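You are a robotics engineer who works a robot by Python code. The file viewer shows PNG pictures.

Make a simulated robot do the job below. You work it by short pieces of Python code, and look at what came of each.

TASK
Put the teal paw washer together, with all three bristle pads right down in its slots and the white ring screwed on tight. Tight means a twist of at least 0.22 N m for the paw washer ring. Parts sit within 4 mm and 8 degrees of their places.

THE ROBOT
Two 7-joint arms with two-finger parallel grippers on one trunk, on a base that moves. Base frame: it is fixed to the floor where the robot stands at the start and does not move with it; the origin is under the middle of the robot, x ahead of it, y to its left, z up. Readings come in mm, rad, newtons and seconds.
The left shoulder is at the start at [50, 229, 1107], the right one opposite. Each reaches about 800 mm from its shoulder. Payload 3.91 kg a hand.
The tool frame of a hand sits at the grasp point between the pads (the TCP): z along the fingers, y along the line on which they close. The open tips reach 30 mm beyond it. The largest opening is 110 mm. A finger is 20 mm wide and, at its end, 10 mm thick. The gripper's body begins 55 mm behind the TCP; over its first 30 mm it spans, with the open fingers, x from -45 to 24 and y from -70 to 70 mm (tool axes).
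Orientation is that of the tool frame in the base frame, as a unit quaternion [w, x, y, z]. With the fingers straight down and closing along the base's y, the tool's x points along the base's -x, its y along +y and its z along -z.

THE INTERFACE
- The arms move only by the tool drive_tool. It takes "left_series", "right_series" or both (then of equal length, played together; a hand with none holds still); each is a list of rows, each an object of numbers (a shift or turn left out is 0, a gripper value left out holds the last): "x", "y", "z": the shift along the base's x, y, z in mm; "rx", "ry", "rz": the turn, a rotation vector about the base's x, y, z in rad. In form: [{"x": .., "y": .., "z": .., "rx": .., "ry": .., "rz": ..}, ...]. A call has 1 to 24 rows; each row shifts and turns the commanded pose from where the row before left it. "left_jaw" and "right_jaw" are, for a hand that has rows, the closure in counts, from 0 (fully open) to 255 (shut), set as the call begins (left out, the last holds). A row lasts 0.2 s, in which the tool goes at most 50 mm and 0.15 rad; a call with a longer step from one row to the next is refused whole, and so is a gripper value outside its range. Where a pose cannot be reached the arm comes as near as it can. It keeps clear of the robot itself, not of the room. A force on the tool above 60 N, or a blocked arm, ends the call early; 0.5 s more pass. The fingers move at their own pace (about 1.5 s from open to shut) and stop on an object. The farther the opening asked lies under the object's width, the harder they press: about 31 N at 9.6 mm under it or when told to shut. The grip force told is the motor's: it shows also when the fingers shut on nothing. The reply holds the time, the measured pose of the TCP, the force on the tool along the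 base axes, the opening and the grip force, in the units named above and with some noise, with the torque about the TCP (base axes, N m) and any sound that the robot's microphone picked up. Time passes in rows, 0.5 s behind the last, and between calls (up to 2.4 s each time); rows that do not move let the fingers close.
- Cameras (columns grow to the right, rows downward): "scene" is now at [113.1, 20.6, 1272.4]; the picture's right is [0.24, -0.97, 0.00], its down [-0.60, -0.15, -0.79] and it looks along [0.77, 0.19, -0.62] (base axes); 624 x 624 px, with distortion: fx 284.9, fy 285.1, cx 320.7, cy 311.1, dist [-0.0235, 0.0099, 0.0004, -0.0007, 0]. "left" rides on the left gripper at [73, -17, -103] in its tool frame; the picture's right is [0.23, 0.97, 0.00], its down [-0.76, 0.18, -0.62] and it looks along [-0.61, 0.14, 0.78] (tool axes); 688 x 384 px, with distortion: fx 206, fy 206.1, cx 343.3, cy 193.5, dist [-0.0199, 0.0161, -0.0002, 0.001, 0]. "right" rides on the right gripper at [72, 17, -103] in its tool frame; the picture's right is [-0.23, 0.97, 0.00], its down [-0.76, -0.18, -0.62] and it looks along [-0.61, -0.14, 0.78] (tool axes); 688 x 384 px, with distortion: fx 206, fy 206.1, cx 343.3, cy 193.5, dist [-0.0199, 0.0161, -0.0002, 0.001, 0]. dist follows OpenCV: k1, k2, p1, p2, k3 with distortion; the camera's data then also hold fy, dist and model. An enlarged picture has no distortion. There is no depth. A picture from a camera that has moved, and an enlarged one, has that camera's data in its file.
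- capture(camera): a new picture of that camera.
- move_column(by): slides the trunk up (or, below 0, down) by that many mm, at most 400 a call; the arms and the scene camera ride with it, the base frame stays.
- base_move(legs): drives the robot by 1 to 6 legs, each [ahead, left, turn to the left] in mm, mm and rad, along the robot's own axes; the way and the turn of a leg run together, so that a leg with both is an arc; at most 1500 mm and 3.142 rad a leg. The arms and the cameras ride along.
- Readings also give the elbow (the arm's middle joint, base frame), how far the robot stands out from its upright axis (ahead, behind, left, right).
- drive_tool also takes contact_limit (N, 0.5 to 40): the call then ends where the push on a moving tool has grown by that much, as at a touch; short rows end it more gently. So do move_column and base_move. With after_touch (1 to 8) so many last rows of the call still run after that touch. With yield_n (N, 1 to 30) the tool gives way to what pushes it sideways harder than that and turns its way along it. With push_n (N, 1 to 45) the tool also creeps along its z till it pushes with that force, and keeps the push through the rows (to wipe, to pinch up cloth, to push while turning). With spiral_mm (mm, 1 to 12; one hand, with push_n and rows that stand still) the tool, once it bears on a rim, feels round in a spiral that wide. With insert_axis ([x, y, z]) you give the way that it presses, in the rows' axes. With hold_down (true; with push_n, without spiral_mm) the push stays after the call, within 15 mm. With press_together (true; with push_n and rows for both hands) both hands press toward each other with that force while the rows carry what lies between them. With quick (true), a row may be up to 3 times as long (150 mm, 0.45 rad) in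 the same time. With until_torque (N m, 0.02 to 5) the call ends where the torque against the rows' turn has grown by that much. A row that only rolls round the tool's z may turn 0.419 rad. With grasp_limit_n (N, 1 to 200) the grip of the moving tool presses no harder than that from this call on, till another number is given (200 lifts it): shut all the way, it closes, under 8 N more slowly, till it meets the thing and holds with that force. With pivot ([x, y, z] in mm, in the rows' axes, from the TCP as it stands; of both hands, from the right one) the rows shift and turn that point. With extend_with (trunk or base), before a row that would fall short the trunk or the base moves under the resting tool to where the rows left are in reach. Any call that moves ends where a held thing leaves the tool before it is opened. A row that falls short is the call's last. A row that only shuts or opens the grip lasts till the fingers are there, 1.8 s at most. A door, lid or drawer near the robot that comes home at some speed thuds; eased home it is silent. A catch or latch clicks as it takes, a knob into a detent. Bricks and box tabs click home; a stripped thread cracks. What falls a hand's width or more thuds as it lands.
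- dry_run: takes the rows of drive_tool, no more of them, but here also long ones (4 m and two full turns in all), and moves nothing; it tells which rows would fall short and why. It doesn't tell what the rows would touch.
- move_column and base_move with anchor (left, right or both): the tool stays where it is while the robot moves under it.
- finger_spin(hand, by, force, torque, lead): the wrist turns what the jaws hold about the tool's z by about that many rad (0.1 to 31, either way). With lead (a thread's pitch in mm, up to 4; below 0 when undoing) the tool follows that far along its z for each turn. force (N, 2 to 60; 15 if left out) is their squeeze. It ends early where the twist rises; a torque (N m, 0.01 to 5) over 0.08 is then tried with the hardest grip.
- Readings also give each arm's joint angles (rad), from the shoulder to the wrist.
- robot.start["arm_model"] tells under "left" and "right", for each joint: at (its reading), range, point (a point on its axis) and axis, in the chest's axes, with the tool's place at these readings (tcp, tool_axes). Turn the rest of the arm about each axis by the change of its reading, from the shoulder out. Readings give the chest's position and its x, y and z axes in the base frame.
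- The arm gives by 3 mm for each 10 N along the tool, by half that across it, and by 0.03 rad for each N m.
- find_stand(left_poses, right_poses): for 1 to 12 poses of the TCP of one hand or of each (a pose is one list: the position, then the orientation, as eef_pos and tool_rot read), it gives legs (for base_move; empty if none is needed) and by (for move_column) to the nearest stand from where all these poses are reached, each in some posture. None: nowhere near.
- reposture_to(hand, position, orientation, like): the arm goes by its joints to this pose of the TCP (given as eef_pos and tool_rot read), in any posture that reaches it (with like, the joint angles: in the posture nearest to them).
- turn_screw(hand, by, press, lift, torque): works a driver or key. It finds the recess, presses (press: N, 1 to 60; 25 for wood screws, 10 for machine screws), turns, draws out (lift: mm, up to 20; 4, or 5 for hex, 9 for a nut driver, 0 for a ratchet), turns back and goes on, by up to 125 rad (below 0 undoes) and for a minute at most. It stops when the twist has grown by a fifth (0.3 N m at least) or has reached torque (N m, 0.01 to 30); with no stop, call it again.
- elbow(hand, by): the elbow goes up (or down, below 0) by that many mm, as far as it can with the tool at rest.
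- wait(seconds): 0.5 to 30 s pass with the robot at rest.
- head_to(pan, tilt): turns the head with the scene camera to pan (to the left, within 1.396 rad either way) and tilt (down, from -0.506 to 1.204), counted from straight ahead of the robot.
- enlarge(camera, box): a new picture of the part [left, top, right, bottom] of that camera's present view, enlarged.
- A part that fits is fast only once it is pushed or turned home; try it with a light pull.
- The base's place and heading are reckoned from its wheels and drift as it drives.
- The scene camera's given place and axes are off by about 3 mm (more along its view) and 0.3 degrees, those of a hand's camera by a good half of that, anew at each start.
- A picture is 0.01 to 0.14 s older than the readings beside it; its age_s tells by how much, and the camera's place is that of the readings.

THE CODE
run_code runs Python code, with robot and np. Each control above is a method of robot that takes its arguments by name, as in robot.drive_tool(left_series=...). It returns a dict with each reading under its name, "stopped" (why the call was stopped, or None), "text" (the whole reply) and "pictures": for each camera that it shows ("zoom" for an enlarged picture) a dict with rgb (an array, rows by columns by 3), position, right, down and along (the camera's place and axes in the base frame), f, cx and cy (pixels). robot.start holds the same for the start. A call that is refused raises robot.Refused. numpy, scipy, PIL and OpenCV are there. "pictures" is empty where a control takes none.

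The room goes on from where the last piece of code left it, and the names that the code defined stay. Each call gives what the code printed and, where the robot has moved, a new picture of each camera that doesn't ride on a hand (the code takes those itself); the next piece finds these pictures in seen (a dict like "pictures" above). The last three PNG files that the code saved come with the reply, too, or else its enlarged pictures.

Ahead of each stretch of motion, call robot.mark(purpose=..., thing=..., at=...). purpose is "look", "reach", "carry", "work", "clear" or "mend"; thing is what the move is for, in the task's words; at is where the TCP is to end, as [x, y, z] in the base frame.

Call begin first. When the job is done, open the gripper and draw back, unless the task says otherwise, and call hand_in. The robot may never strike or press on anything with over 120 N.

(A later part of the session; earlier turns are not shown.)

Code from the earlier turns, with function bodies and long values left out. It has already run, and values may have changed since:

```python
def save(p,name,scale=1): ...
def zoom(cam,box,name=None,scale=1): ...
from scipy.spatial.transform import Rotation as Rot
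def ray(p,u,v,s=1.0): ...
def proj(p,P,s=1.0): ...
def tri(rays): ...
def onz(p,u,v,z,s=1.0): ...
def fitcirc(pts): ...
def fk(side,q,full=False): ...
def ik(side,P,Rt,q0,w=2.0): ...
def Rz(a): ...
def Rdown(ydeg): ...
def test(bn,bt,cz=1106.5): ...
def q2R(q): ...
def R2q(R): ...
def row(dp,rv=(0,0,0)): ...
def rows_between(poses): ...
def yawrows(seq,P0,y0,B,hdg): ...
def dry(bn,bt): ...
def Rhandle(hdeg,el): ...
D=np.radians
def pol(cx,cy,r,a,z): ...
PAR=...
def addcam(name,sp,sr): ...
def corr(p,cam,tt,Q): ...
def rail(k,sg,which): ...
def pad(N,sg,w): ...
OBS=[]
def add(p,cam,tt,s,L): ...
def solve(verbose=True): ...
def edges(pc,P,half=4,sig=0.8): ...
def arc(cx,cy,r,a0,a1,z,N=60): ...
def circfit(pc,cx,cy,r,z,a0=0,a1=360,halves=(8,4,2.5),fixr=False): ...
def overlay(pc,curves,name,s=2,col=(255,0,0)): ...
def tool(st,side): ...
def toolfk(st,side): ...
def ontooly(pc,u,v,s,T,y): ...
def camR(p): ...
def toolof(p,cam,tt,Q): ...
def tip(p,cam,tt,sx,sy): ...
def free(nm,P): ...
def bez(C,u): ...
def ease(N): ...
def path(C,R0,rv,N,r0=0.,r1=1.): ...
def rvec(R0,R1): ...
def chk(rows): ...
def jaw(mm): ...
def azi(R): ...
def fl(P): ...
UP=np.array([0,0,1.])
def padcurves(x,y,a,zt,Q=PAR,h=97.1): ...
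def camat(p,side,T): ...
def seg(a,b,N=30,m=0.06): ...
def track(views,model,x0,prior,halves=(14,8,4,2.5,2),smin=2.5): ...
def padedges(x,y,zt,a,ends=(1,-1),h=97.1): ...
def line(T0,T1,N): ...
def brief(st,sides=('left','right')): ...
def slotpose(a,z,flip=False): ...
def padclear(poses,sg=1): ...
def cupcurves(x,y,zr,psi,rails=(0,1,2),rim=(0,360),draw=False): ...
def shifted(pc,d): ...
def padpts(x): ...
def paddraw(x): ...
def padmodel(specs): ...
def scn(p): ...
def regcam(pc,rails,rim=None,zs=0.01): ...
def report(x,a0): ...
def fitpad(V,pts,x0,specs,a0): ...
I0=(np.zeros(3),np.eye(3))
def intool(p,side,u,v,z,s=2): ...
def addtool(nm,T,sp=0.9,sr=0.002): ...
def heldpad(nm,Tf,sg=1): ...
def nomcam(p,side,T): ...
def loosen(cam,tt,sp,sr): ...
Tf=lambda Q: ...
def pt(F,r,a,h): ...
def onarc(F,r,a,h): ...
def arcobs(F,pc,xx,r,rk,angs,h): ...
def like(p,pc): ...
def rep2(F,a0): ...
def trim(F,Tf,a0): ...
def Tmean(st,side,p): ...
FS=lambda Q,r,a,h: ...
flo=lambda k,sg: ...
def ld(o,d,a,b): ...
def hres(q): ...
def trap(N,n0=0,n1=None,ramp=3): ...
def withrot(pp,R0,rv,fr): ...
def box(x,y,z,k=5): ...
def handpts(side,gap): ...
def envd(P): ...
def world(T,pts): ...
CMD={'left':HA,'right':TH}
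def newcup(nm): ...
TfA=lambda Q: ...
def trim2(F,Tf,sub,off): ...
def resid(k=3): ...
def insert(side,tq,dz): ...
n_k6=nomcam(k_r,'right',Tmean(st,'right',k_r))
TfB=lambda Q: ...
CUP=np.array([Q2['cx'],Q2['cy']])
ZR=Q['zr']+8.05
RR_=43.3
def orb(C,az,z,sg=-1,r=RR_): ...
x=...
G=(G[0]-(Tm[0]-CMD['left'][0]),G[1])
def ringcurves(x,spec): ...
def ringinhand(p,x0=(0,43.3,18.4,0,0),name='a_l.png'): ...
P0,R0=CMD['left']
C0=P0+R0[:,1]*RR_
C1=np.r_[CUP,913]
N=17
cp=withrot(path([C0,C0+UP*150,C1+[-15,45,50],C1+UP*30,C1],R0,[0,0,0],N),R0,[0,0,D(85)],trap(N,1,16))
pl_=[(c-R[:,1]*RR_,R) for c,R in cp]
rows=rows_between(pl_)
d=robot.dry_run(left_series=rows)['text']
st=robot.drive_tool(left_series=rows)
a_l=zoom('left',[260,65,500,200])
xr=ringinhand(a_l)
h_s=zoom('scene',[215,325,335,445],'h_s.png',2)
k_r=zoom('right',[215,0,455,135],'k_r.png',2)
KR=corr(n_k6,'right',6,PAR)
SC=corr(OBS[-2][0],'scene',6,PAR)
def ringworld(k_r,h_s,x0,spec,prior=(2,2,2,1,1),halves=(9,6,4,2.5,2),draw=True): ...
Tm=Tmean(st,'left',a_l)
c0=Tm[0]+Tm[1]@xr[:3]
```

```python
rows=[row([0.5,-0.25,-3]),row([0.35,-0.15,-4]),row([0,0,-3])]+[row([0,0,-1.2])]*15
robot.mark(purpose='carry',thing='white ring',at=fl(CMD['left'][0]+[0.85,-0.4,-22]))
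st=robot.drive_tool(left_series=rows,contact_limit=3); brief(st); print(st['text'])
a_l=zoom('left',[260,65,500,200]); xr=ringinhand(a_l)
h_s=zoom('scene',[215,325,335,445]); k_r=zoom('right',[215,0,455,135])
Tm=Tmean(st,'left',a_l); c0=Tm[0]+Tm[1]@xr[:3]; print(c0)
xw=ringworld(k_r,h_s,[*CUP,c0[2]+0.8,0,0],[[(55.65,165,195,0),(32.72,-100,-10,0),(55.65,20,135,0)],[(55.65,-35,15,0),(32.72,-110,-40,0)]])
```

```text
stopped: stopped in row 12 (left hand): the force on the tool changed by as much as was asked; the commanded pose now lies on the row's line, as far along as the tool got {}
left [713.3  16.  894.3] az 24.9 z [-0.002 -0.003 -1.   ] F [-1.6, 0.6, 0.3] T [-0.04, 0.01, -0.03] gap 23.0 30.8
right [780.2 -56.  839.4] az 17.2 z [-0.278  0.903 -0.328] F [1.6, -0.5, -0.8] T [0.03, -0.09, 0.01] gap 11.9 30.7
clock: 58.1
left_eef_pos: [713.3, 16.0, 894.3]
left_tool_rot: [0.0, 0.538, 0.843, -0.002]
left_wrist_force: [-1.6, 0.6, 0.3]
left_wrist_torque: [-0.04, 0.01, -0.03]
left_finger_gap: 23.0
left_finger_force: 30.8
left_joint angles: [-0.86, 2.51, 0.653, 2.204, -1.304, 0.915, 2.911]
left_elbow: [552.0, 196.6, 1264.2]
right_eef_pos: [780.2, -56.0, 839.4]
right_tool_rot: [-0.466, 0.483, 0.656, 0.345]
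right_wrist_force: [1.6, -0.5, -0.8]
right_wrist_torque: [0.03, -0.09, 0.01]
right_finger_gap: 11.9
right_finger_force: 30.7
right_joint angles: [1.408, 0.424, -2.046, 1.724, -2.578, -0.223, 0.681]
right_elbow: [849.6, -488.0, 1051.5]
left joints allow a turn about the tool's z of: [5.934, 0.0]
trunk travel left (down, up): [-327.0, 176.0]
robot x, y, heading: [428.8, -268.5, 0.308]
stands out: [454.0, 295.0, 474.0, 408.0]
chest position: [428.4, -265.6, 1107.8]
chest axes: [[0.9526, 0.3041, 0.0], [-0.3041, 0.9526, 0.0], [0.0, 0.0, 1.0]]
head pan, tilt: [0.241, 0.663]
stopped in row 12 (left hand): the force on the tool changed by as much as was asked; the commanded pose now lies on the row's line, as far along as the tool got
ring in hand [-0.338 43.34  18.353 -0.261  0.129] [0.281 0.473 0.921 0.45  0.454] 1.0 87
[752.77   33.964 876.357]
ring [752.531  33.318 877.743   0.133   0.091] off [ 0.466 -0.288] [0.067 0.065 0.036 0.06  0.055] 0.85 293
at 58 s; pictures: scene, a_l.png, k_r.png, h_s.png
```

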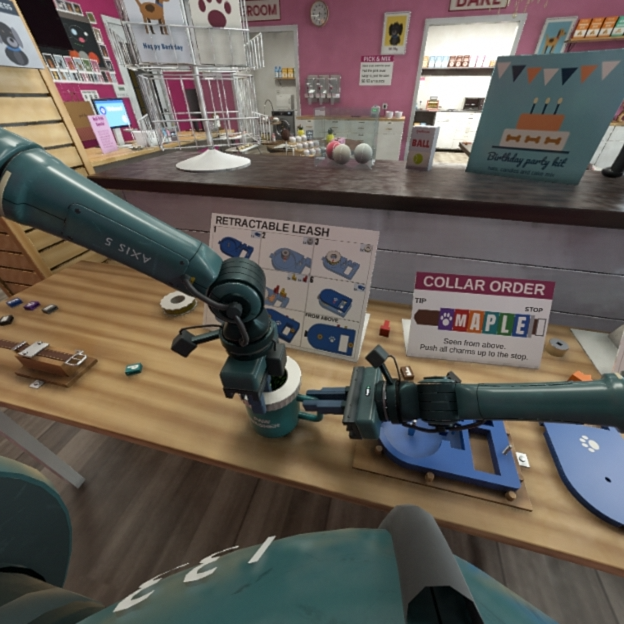

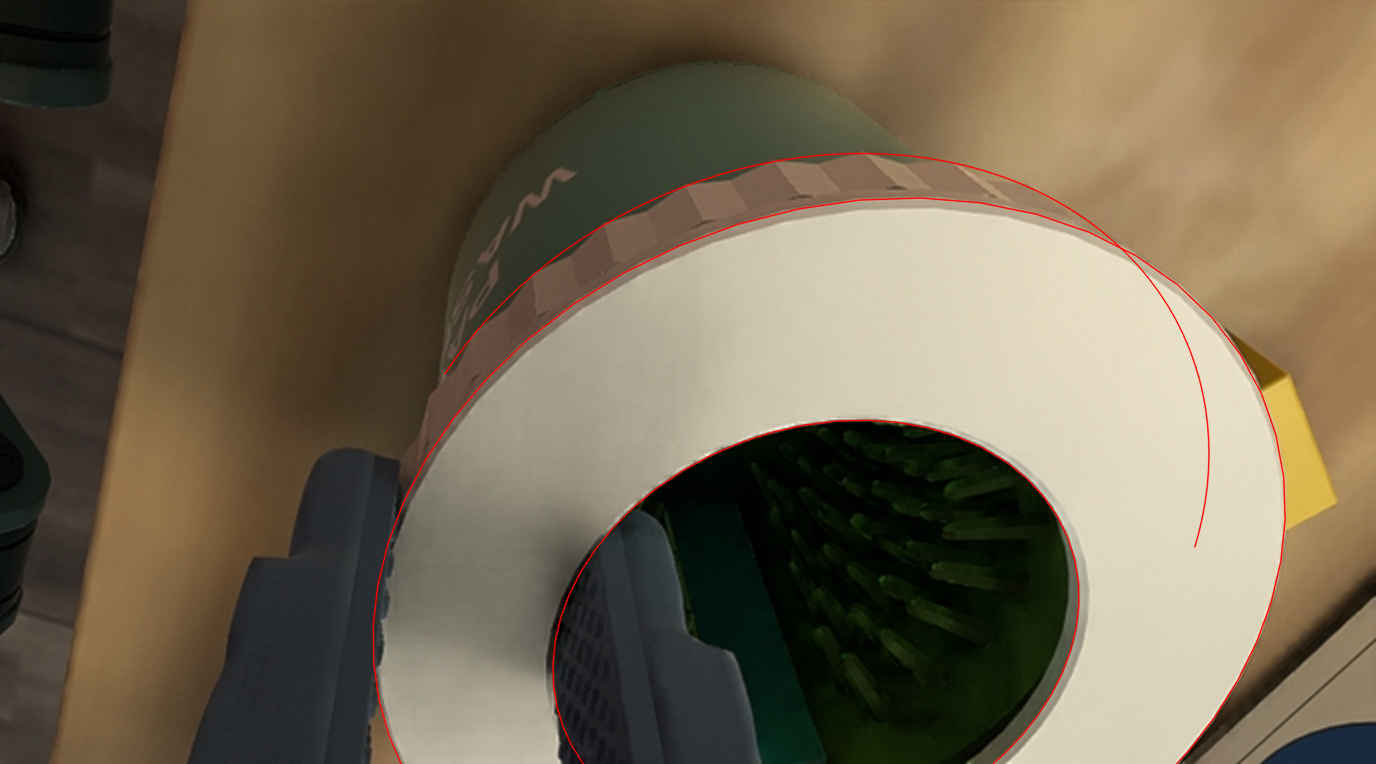

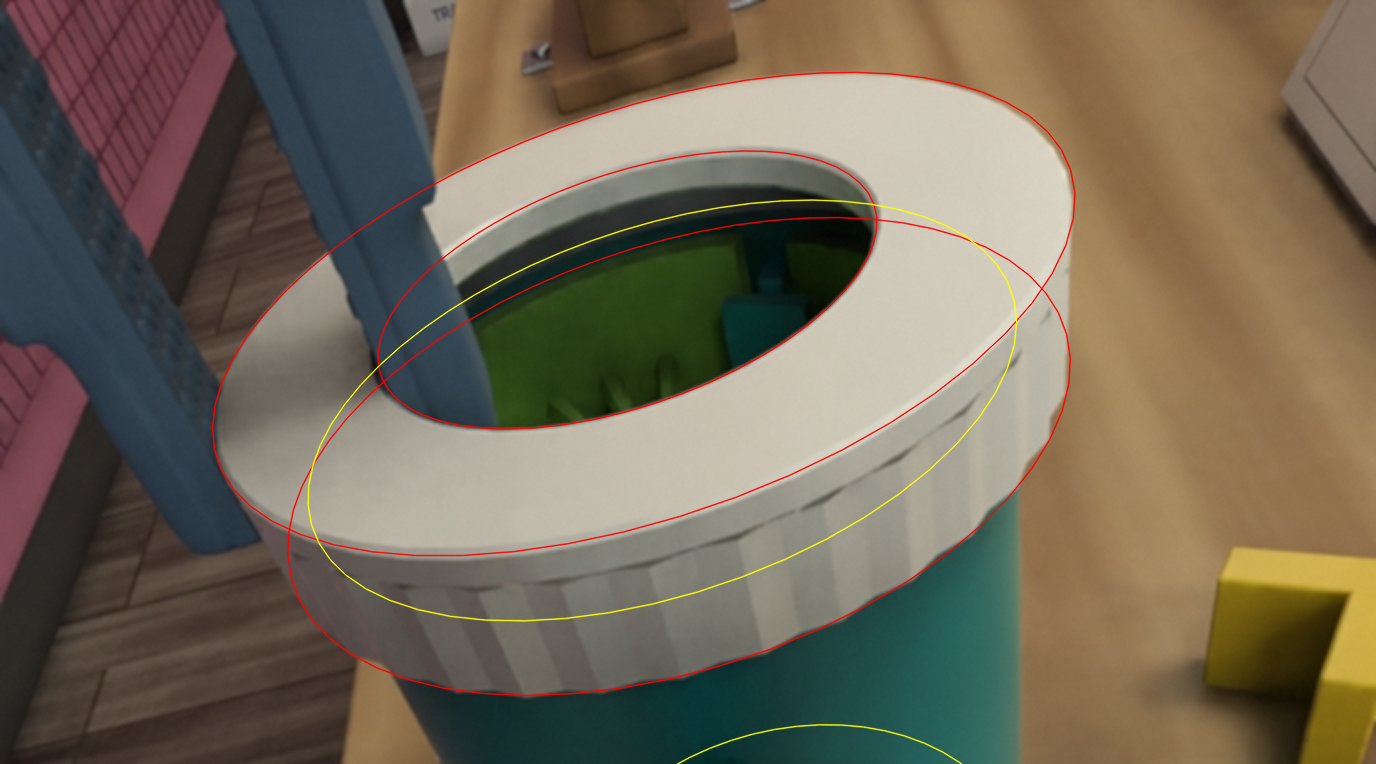

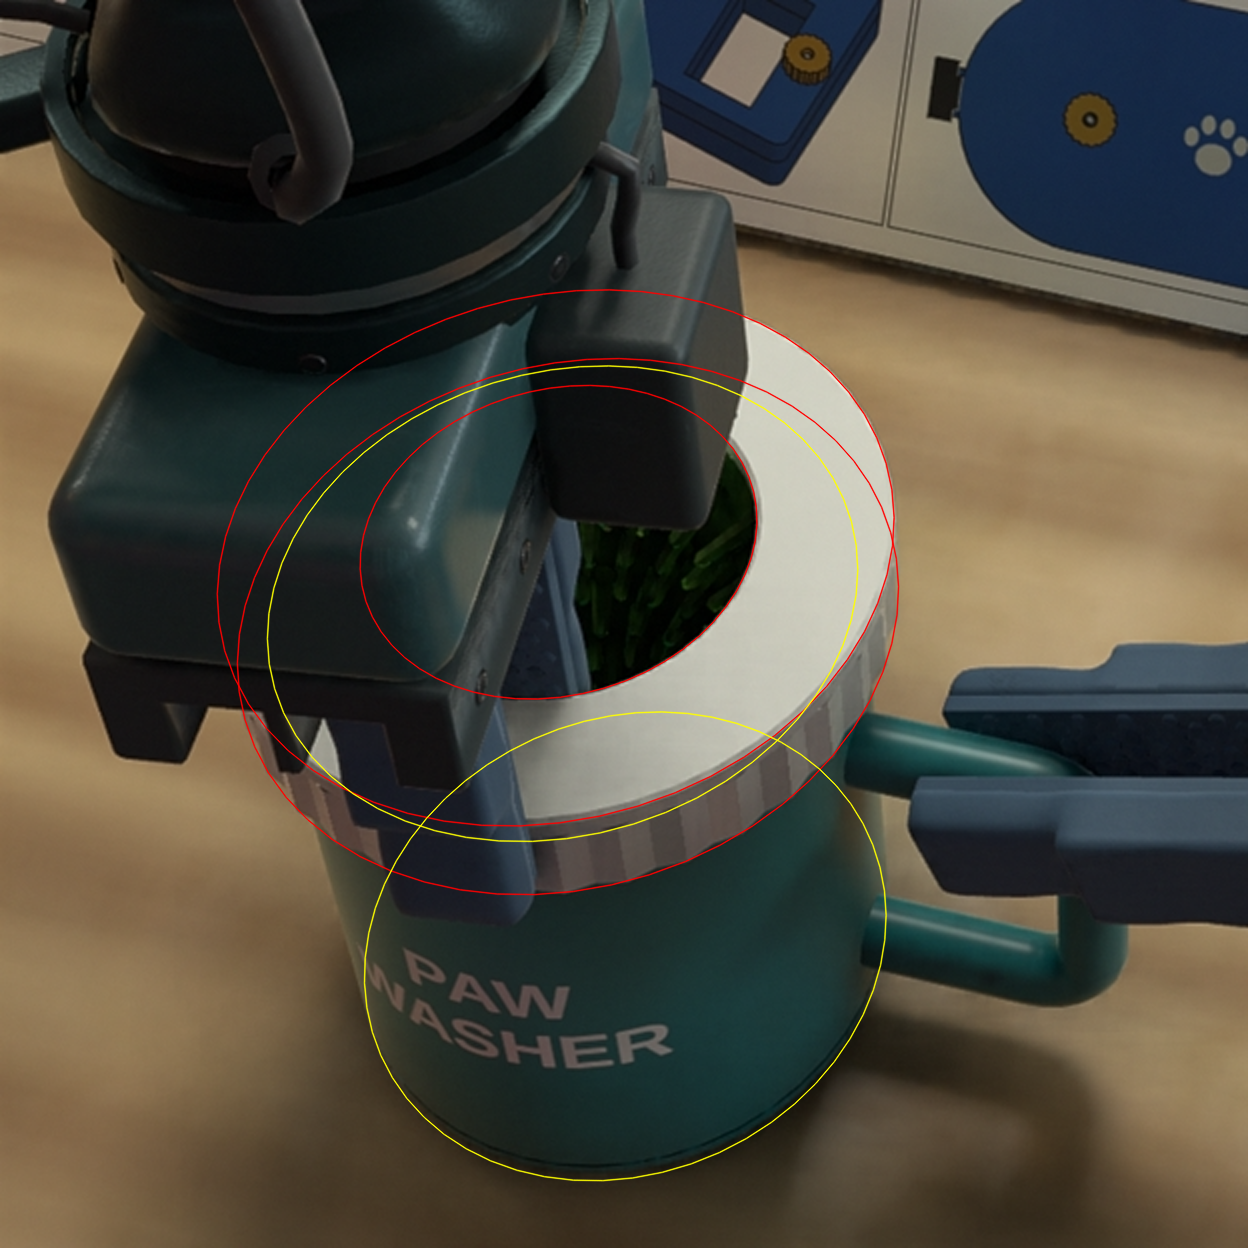

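```python
def axtorque(st):
    out=[]
    for s_ in ('left','right'):
        P=np.array(st[s_+'_eef_pos']); F=np.array(st.get(s_+'_mean force',st[s_+'_wrist_force'])); r=(P[:2]-CUP)/1000
        out.append(round(float(st[s_+'_wrist_torque'][2]+r[0]*F[1]-r[1]*F[0]),3))
    return out
def extra(st): return [l for l in st['text'].split('\n') if not l.startswith(('left_','right_','chest','head','stands','robot x','trunk','clock'))]
R=tool(st,'left')[1]; piv=R@np.array([-0.34,43.3,0]); print(piv)
rows=[row([0,0,0],[0,0,-a]) for a in [0.03,0.06,0.09]+[0.125]*20+[0.08]]
az=385+np.degrees(sum(r['rz'] for r in rows)); print(az)
robot.mark(purpose='work',thing='white ring',at=fl(orb(CUP,az,893)[0]))
st=robot.drive_tool(left_series=rows,pivot=fl(piv),push_n=5,until_torque=0.3); brief(st); print(extra(st),axtorque(st))
a_l=zoom('left',[260,65,500,200]); xr=ringinhand(a_l)
h_s=zoom('scene',[215,325,335,445],'h_s.png',2); k_r=zoom('right',[215,0,455,135],'k_r.png',2)
Tm=Tmean(st,'left',a_l); c0=Tm[0]+Tm[1]@xr[:3]; print(c0)
```

```text
[39.415 17.928 -0.145]
226.8636485438928
stopped: None {}
left [781.2  65.1 892.7] az -132.9 z [-0.     0.004 -1.   ] F [-0.8, 2.8, 6.4] T [-0.09, 0.05, -0.08] gap 23.0 31.2
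right [779.9 -56.3 839.4] az 17.3 z [-0.28   0.903 -0.326] F [0.9, -2.8, 0.6] T [0.02, 0.0, -0.03] gap 11.9 31.4
["left joints allow a turn about the tool's z of: [2.793, -3.142]"] [0.027, -0.027]
ring in hand [-0.223 43.226 18.334 -0.322  0.254] [0.288 0.489 0.947 0.473 0.478] 0.97 87
[751.899  33.473 874.405]
at 63 s; pictures: scene, a_l.png, h_s.png, k_r.png
```

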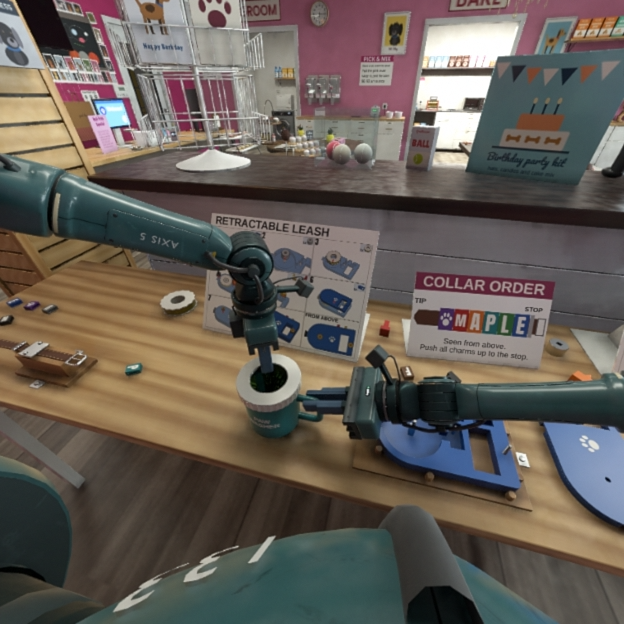

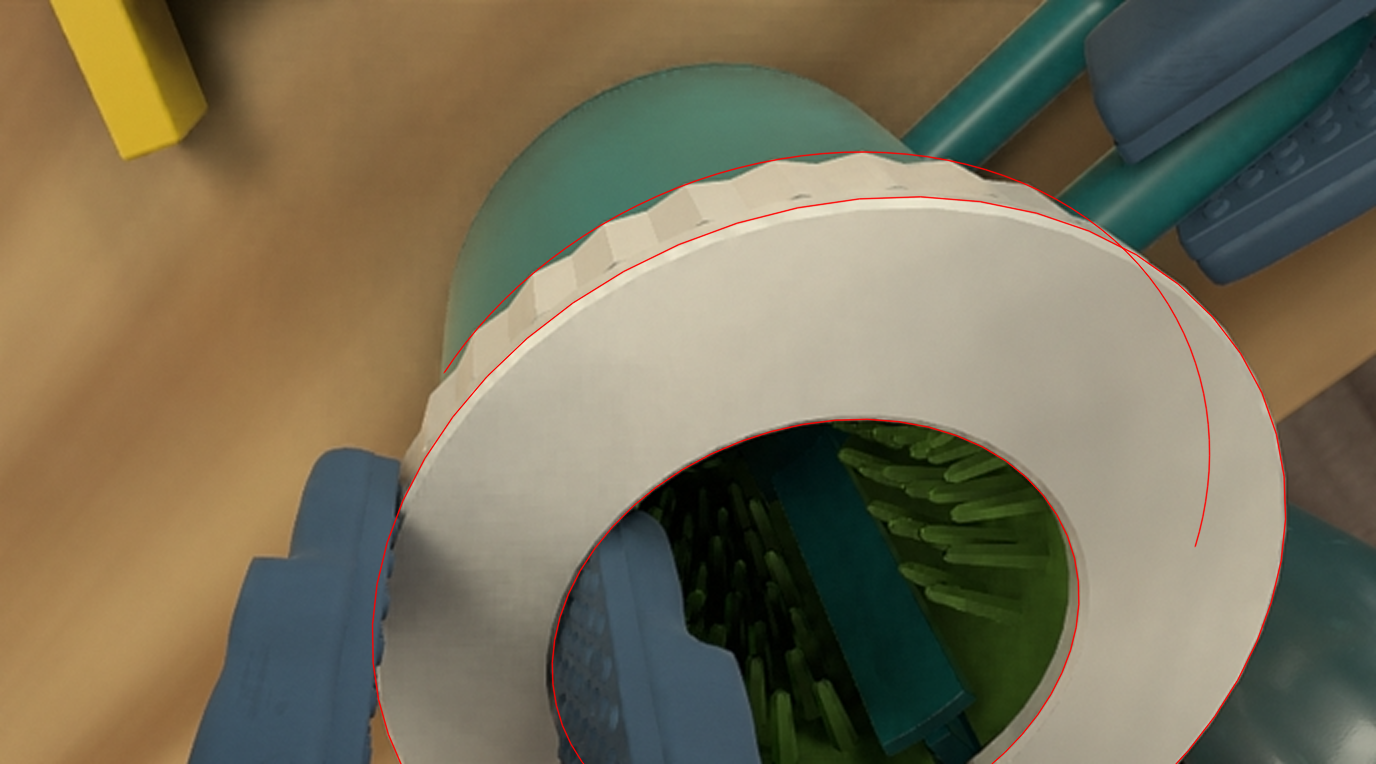

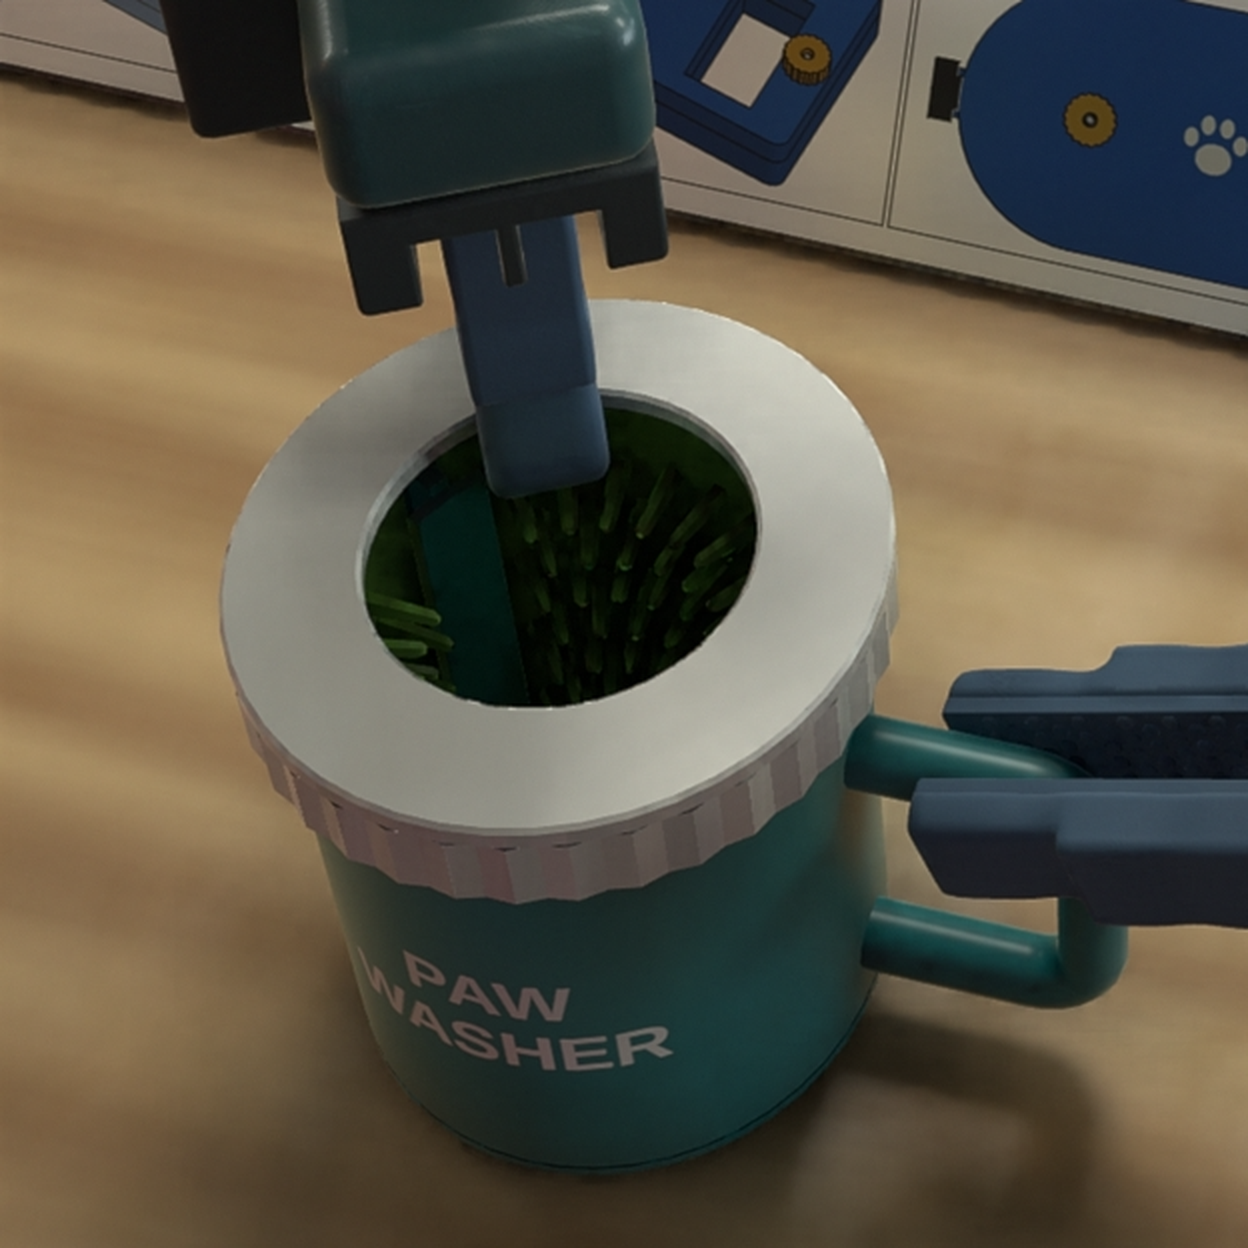

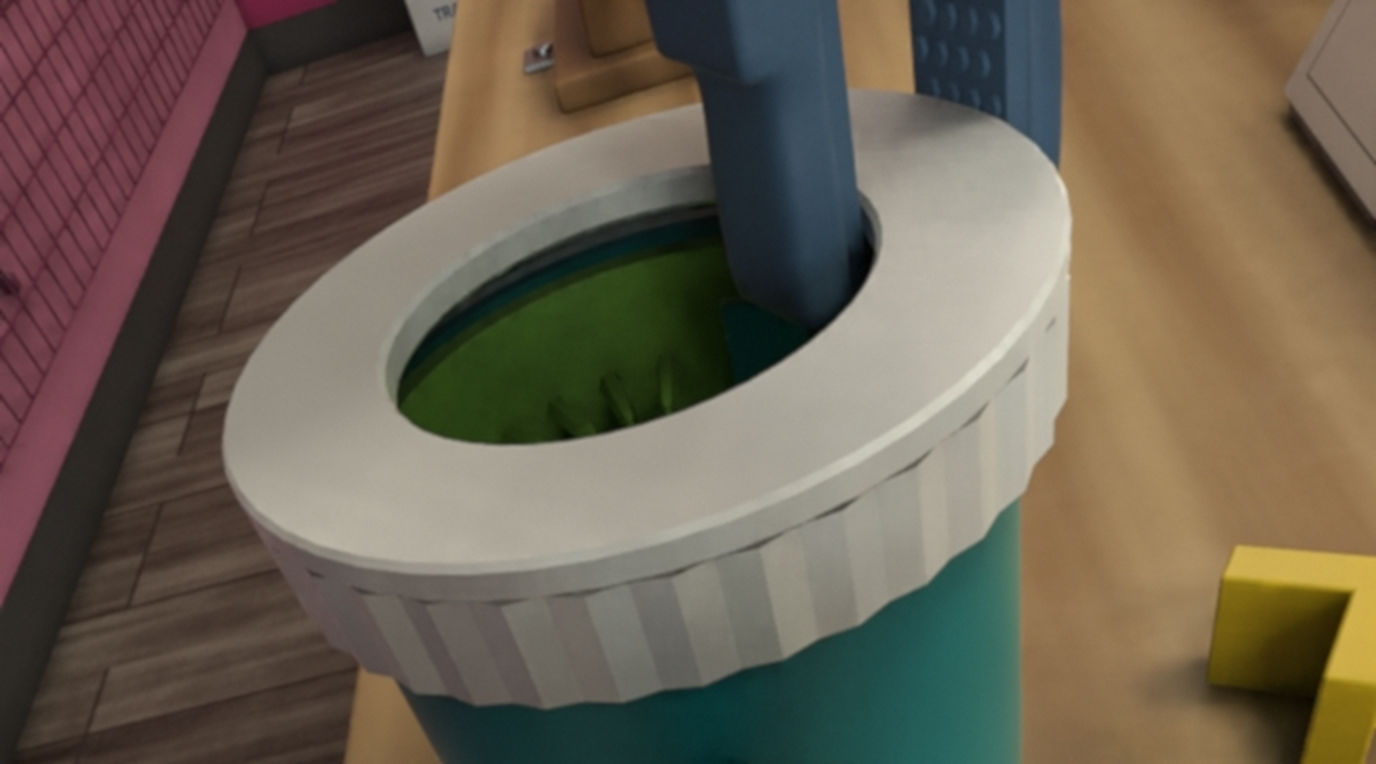

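```python
def ringnow(st,zguess,draw=False):
    az=azi(tool(st,'left')[1])+180
    h_s=zoom('scene',[215,325,335,445]); k_r=zoom('right',[215,0,455,135])
    return ringworld(k_r,h_s,[CUP[0]+0.4,CUP[1]-0.3,zguess,0,0],[[(55.65,20,110,0),(55.65,110,195,0),(32.72,-130,-10,0)],[(55.65,-35,135,0),(32.72,-200,-40,0)]],prior=(.3,.3,2,.2,.2),halves=(6,4,2.5,2),draw=draw)
xw=ringnow(st,875.8)
T=tool(st,'left'); piv=T[1]@np.array([-0.3,43.3,0])
A=[0.05,0.1]+[0.127]*20+[0.09,0.04]; cum=np.r_[0,np.cumsum(A)]
poses=[(T[0]+piv-Rz(-c)@piv-UP*c*4/6.283,Rz(-c)@T[1]) for c in cum]
d=robot.dry_run(left_series=rows_between(poses))['text']; print(d); assert 'every row' in d
robot.mark(purpose='work',thing='white ring',at=fl(poses[-1][0]))
st=robot.drive_tool(left_series=[row([0,0,0],[0,0,-a]) for a in A],pivot=fl(piv),push_n=3,until_torque=0.3); brief(st); print(extra(st),axtorque(st),st['left_joint angles'])
xw=ringnow(st,xw[2]-1.8,True)
```

```text
ring [752.119  33.085 875.986   0.087   0.121] off [ 0.053 -0.521] [0.064 0.083 0.052 0.06  0.066] 0.78 282
every row is in reach
stopped: None {}
left [733.7  -5.8 889.9] az 65.2 z [ 0.003 -0.005 -1.   ] F [-0.7, 1.5, 0.6] T [0.01, 0.01, 0.04] gap 23.0 31.3
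right [780.  -56.  839.4] az 17.3 z [-0.28   0.903 -0.326] F [0.4, 0.2, -0.9] T [-0.01, -0.08, -0.02] gap 11.9 31.3
["left joints allow a turn about the tool's z of: [0.349, -5.585]"] [-0.015, 0.021] [-1.098, 2.461, 0.932, 2.136, -1.415, 1.108, -2.583]
ring [752.193  33.073 874.233   0.15    0.109] off [ 0.128 -0.532] [0.079 0.155 0.079 0.052 0.096] 0.71 235
at 68 s; pictures: scene, k_r.png, h_s.png
```

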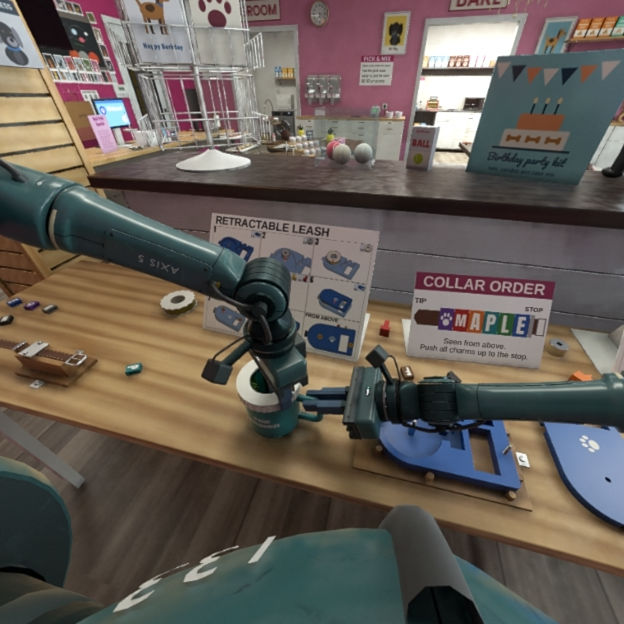

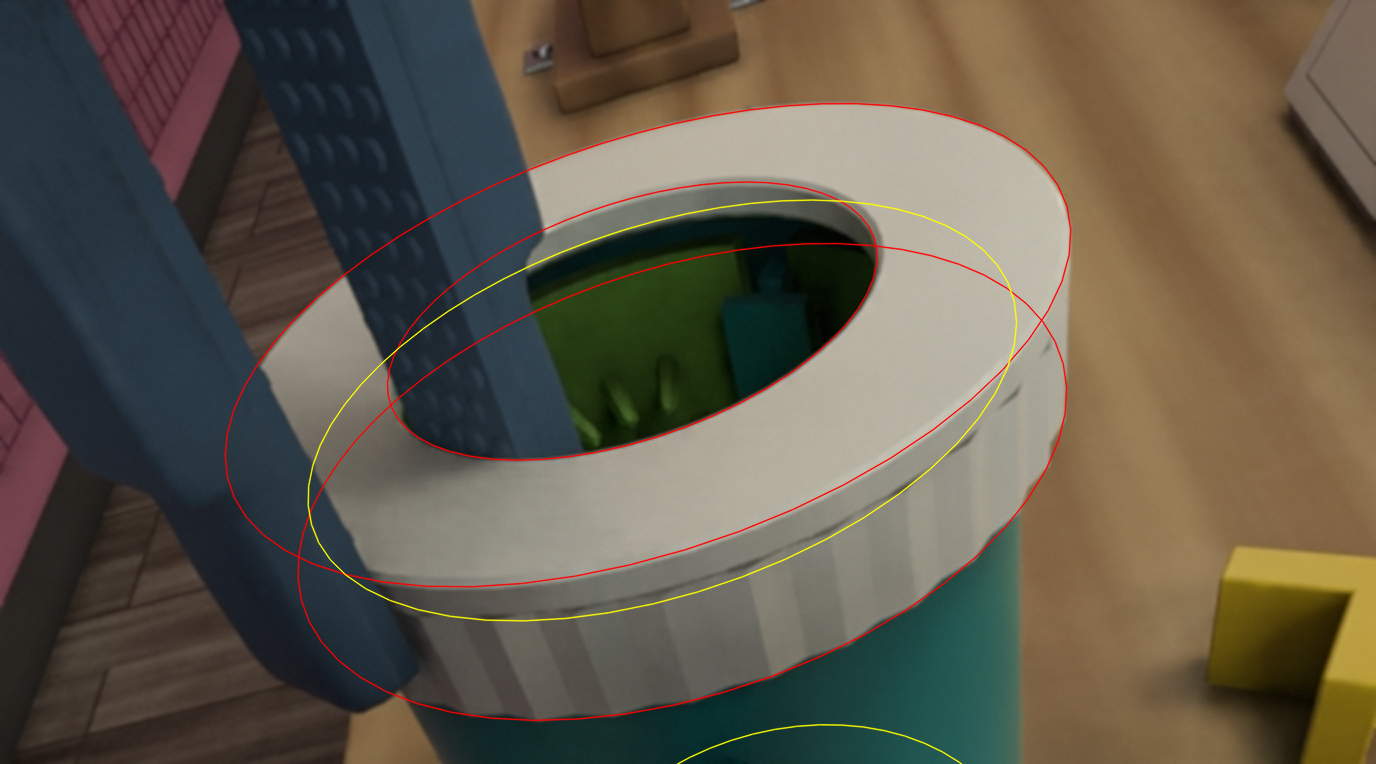

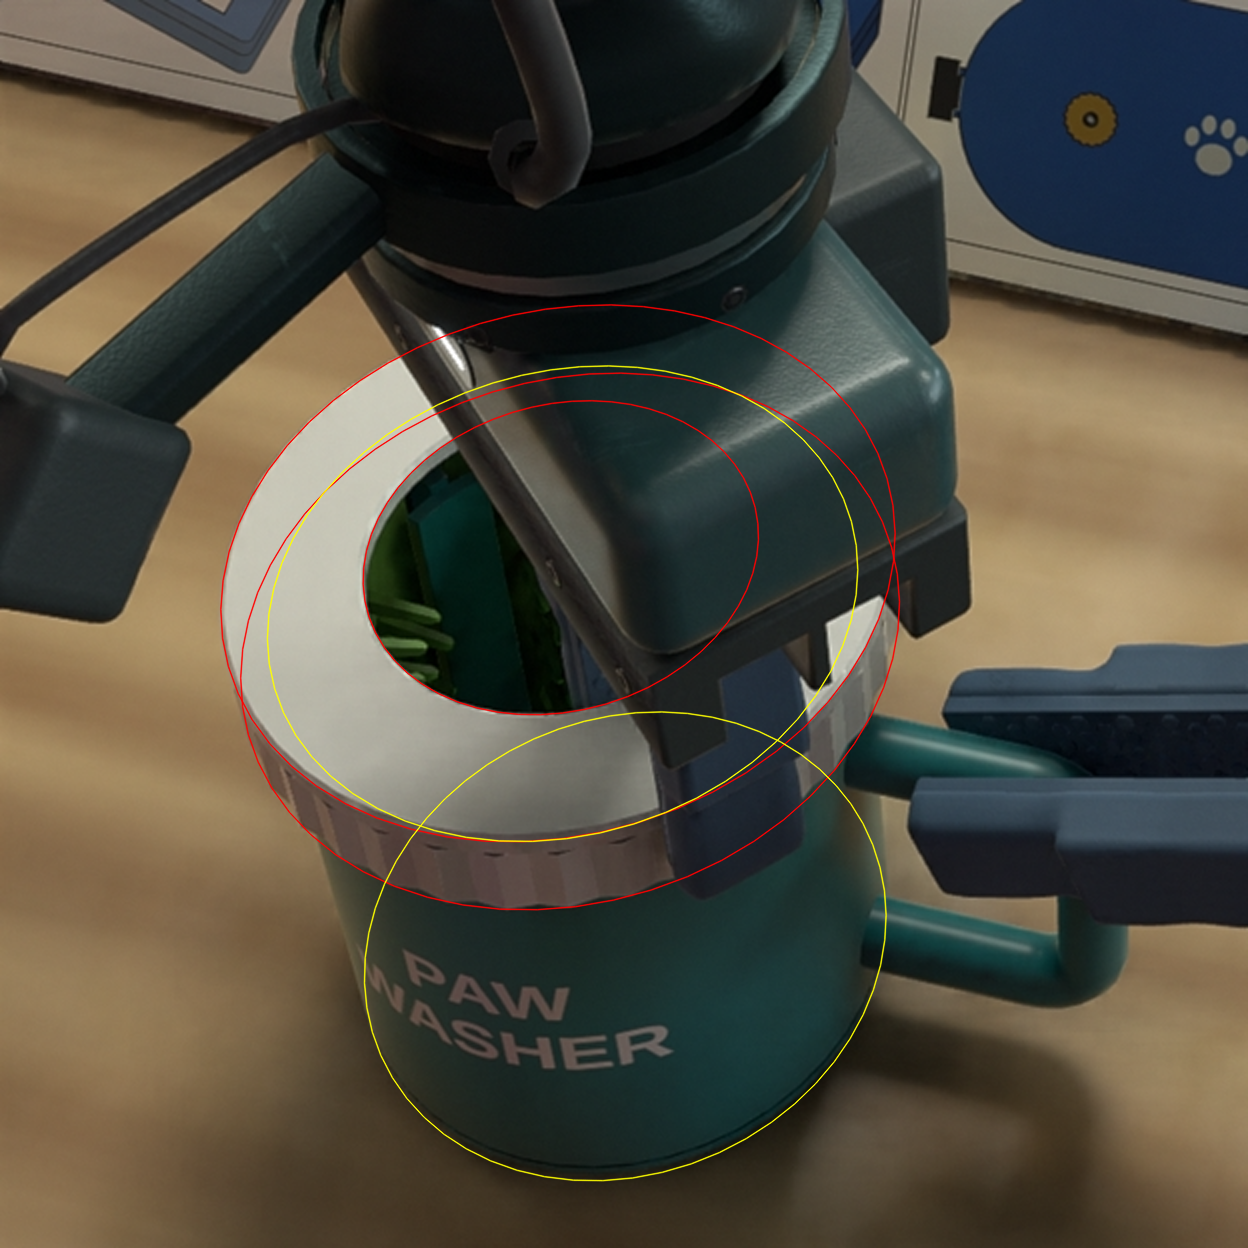

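```python
def swingback(st,deg):
    T=tool(st,'left'); piv=T[1]@np.array([-0.3,43.3,0]); piv[2]=0
    fr=np.r_[0,0,trap(23,0,23,3.2)[1:]]; cum=fr*D(deg); A=np.diff(cum)
    poses=[(T[0]+piv-Rz(c)@piv,Rz(c)@T[1]) for c in cum]
    d=robot.dry_run(left_series=rows_between(poses))['text']; print(d,A.max()); assert 'every row' in d
    robot.mark(purpose='reach',thing='white ring',at=fl(poses[-1][0]))
    try:
        return robot.drive_tool(left_series=[row([0,0,0],[0,0,a]) for a in A],pivot=fl(piv),left_jaw=jaw(40))
    except robot.Refused as e:
        print('refused',e)
    n_=int(np.ceil(D(deg)/0.147))+3; fr=np.r_[0,trap(n_,0,n_,2.2)]; A=np.diff(fr*D(deg)); h=len(A)//2
    s_=robot.drive_tool(left_series=[row([0,0,0],[0,0,a]) for a in A[:h]],pivot=fl(piv),left_jaw=jaw(40))
    if s_['stopped']: return s_
    return robot.drive_tool(left_series=[row([0,0,0],[0,0,a]) for a in A[h:]],pivot=fl(Rz(A[:h].sum())@piv))
st=swingback(st,318); brief(st); print(extra(st))
a_l=zoom('left',[260,65,500,200]); xr=ringinhand(a_l)
xw=ringnow(st,xw[2],True)
```

```text
every row is in reach 0.2749298834101288
refused row 4 steps farther than a row can; nothing moved
stopped: None {}
left [712.6  16.9 889.8] az 23.3 z [-0.002  0.004 -1.   ] F [0.3, 0.2, -0.6] T [0.04, 0.0, -0.02] gap 40.0 0.0
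right [779.8 -55.6 839.4] az 17.3 z [-0.28   0.903 -0.326] F [-0.8, -0.1, -0.4] T [0.02, 0.0, -0.01] gap 11.9 31.1
["left joints allow a turn about the tool's z of: [5.934, 0.0]"]
ring in hand [ 0.162 43.524 18.249 -0.59  -0.005] [0.329 0.562 1.093 0.534 0.497] 0.99 87
ring [751.979  34.196 873.766   0.257   0.168] off [-0.086  0.59 ] [0.104 0.188 0.087 0.057 0.065] 0.73 242
at 78 s; pictures: scene, a_l.png, k_r.png, h_s.png
```

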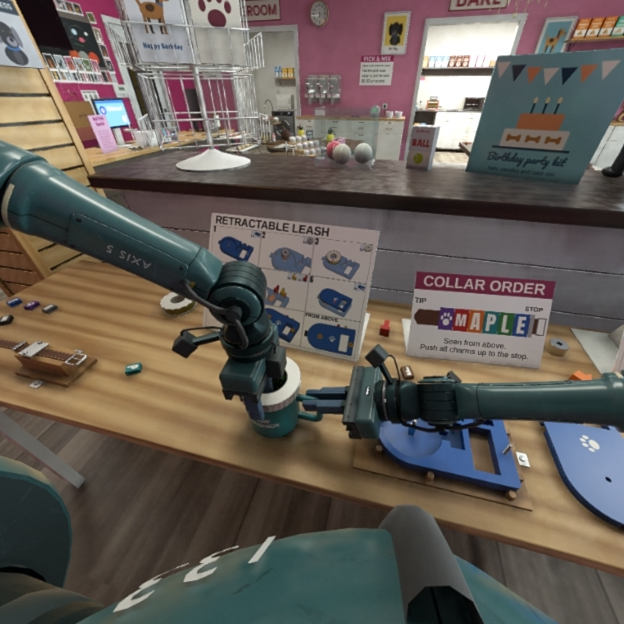

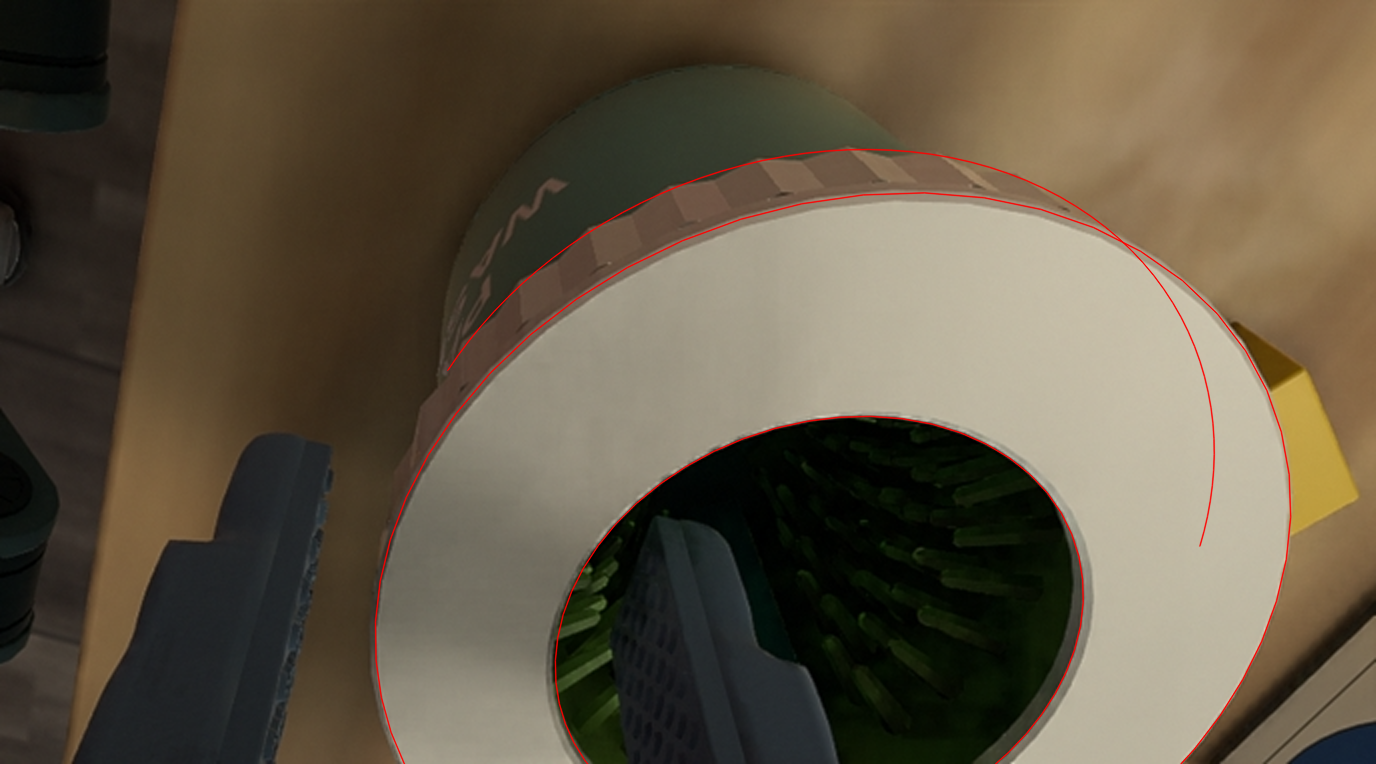

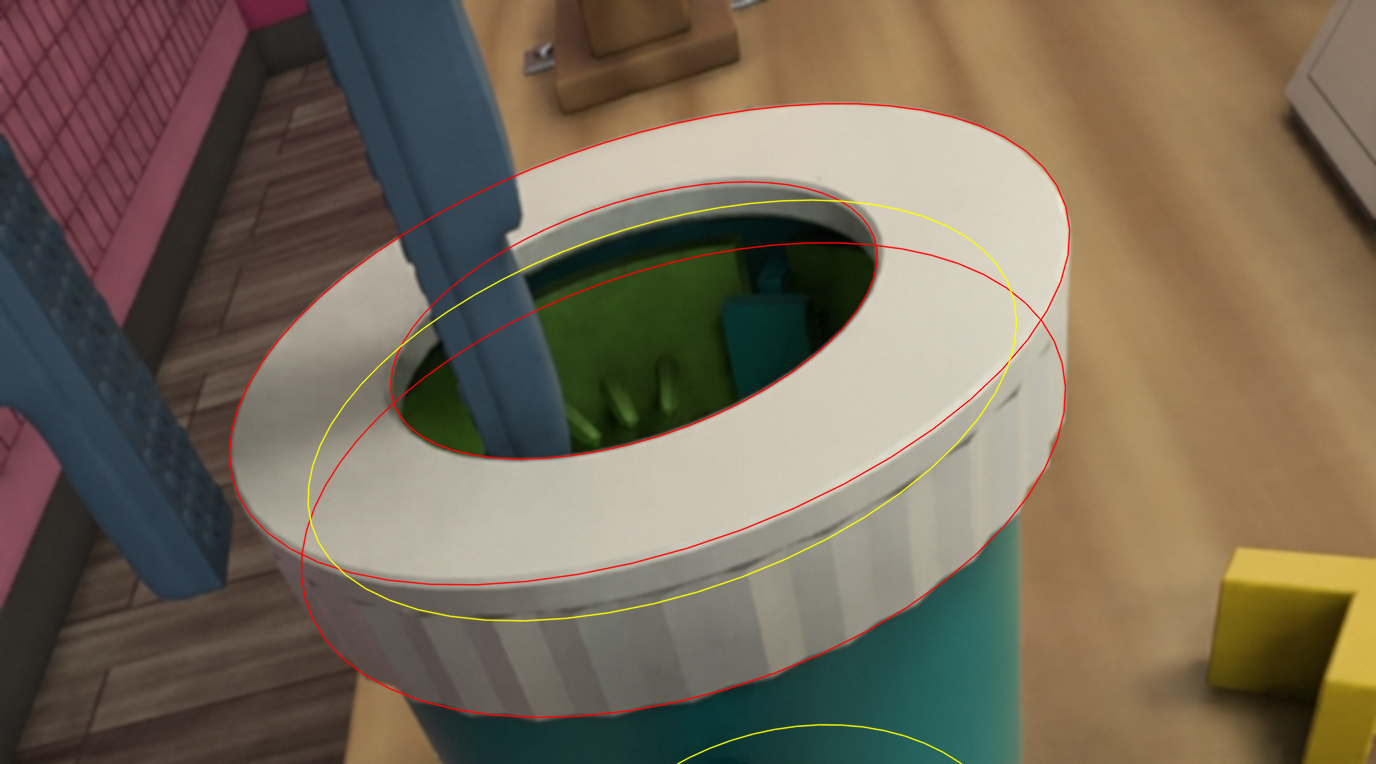

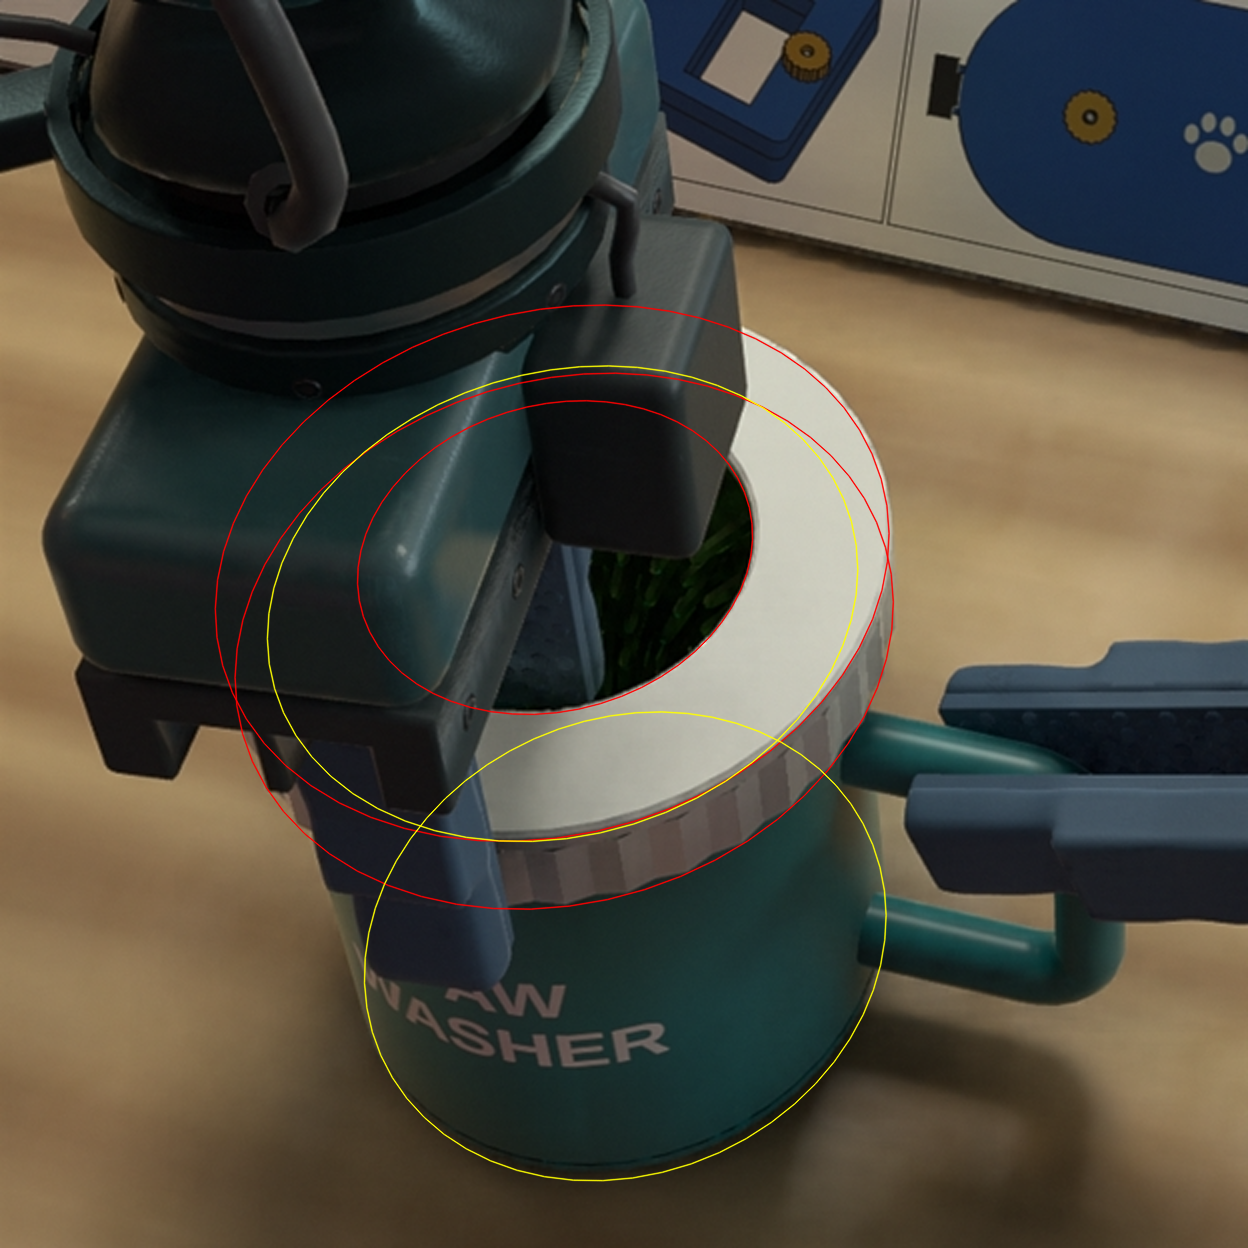

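```python
def stroke(st,A,tq=0.18,push=3):
    T=tool(st,'left'); piv=T[1]@np.array([-0.1,43.3,0]); piv[2]=0; c=sum(A)
    robot.mark(purpose='work',thing='white ring',at=fl(T[0]+piv-Rz(-c)@piv-UP*c*4/6.283))
    s_=robot.drive_tool(left_series=[row([0,0,0],[0,0,-a]) for a in A],pivot=fl(piv),push_n=push,until_torque=tq); brief(s_); print(extra(s_),axtorque(s_)); return s_
robot.mark(purpose='reach',thing='white ring',at=fl(tool(st,'left')[0]))
st=robot.drive_tool(left_series=[row([0,0,0])],left_jaw=255); brief(st)
st=stroke(st,[0.05,0.1]+[0.122]*21+[0.07])
if st['stopped'] is None and axtorque(st)[0]<0.12:
    st=stroke(st,[0.07]+[0.122]*21+[0.1,0.05])
xw=ringnow(st,tool(st,'left')[0][2]-16,True)
```

```text
stopped: None {}
left [712.3  17.2 889.8] az 23.4 z [-0.002 -0.003 -1.   ] F [-1.4, 1.1, 0.8] T [0.0, 0.02, 0.09] gap 23.3 31.4
right [780.  -55.7 839.3] az 17.2 z [-0.279  0.903 -0.326] F [-0.4, -0.4, -1.2] T [0.0, 0.01, -0.09] gap 11.9 30.6
stopped: None {}
left [783.8  64.5 888.1] az -136.0 z [-0.003  0.003 -1.   ] F [-1.5, 0.3, 2.7] T [0.0, 0.01, 0.0] gap 23.3 30.9
right [779.7 -56.  839.4] az 17.3 z [-0.28   0.902 -0.327] F [-0.2, -1.0, 0.9] T [-0.04, 0.02, -0.03] gap 11.9 31.1
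["left joints allow a turn about the tool's z of: [2.793, -3.142]"] [0.056, -0.076]
stopped: None {}
left [732.8  -4.1 885.2] az 64.5 z [ 0.002 -0.002 -1.   ] F [-0.7, 0.0, 3.4] T [0.0, 0.04, 0.09] gap 23.2 31.0
right [779.9 -55.7 839.3] az 17.2 z [-0.278  0.903 -0.328] F [1.4, -0.2, 0.0] T [-0.08, -0.04, -0.09] gap 11.9 31.4
["left joints allow a turn about the tool's z of: [0.349, -5.585]"] [0.064, 0.029]
ring [752.541  33.796 870.524   0.111   0.196] off [0.476 0.19 ] [0.114 0.172 0.089 0.069 0.102] 0.64 239
at 89 s; pictures: scene, k_r.png, h_s.png
```

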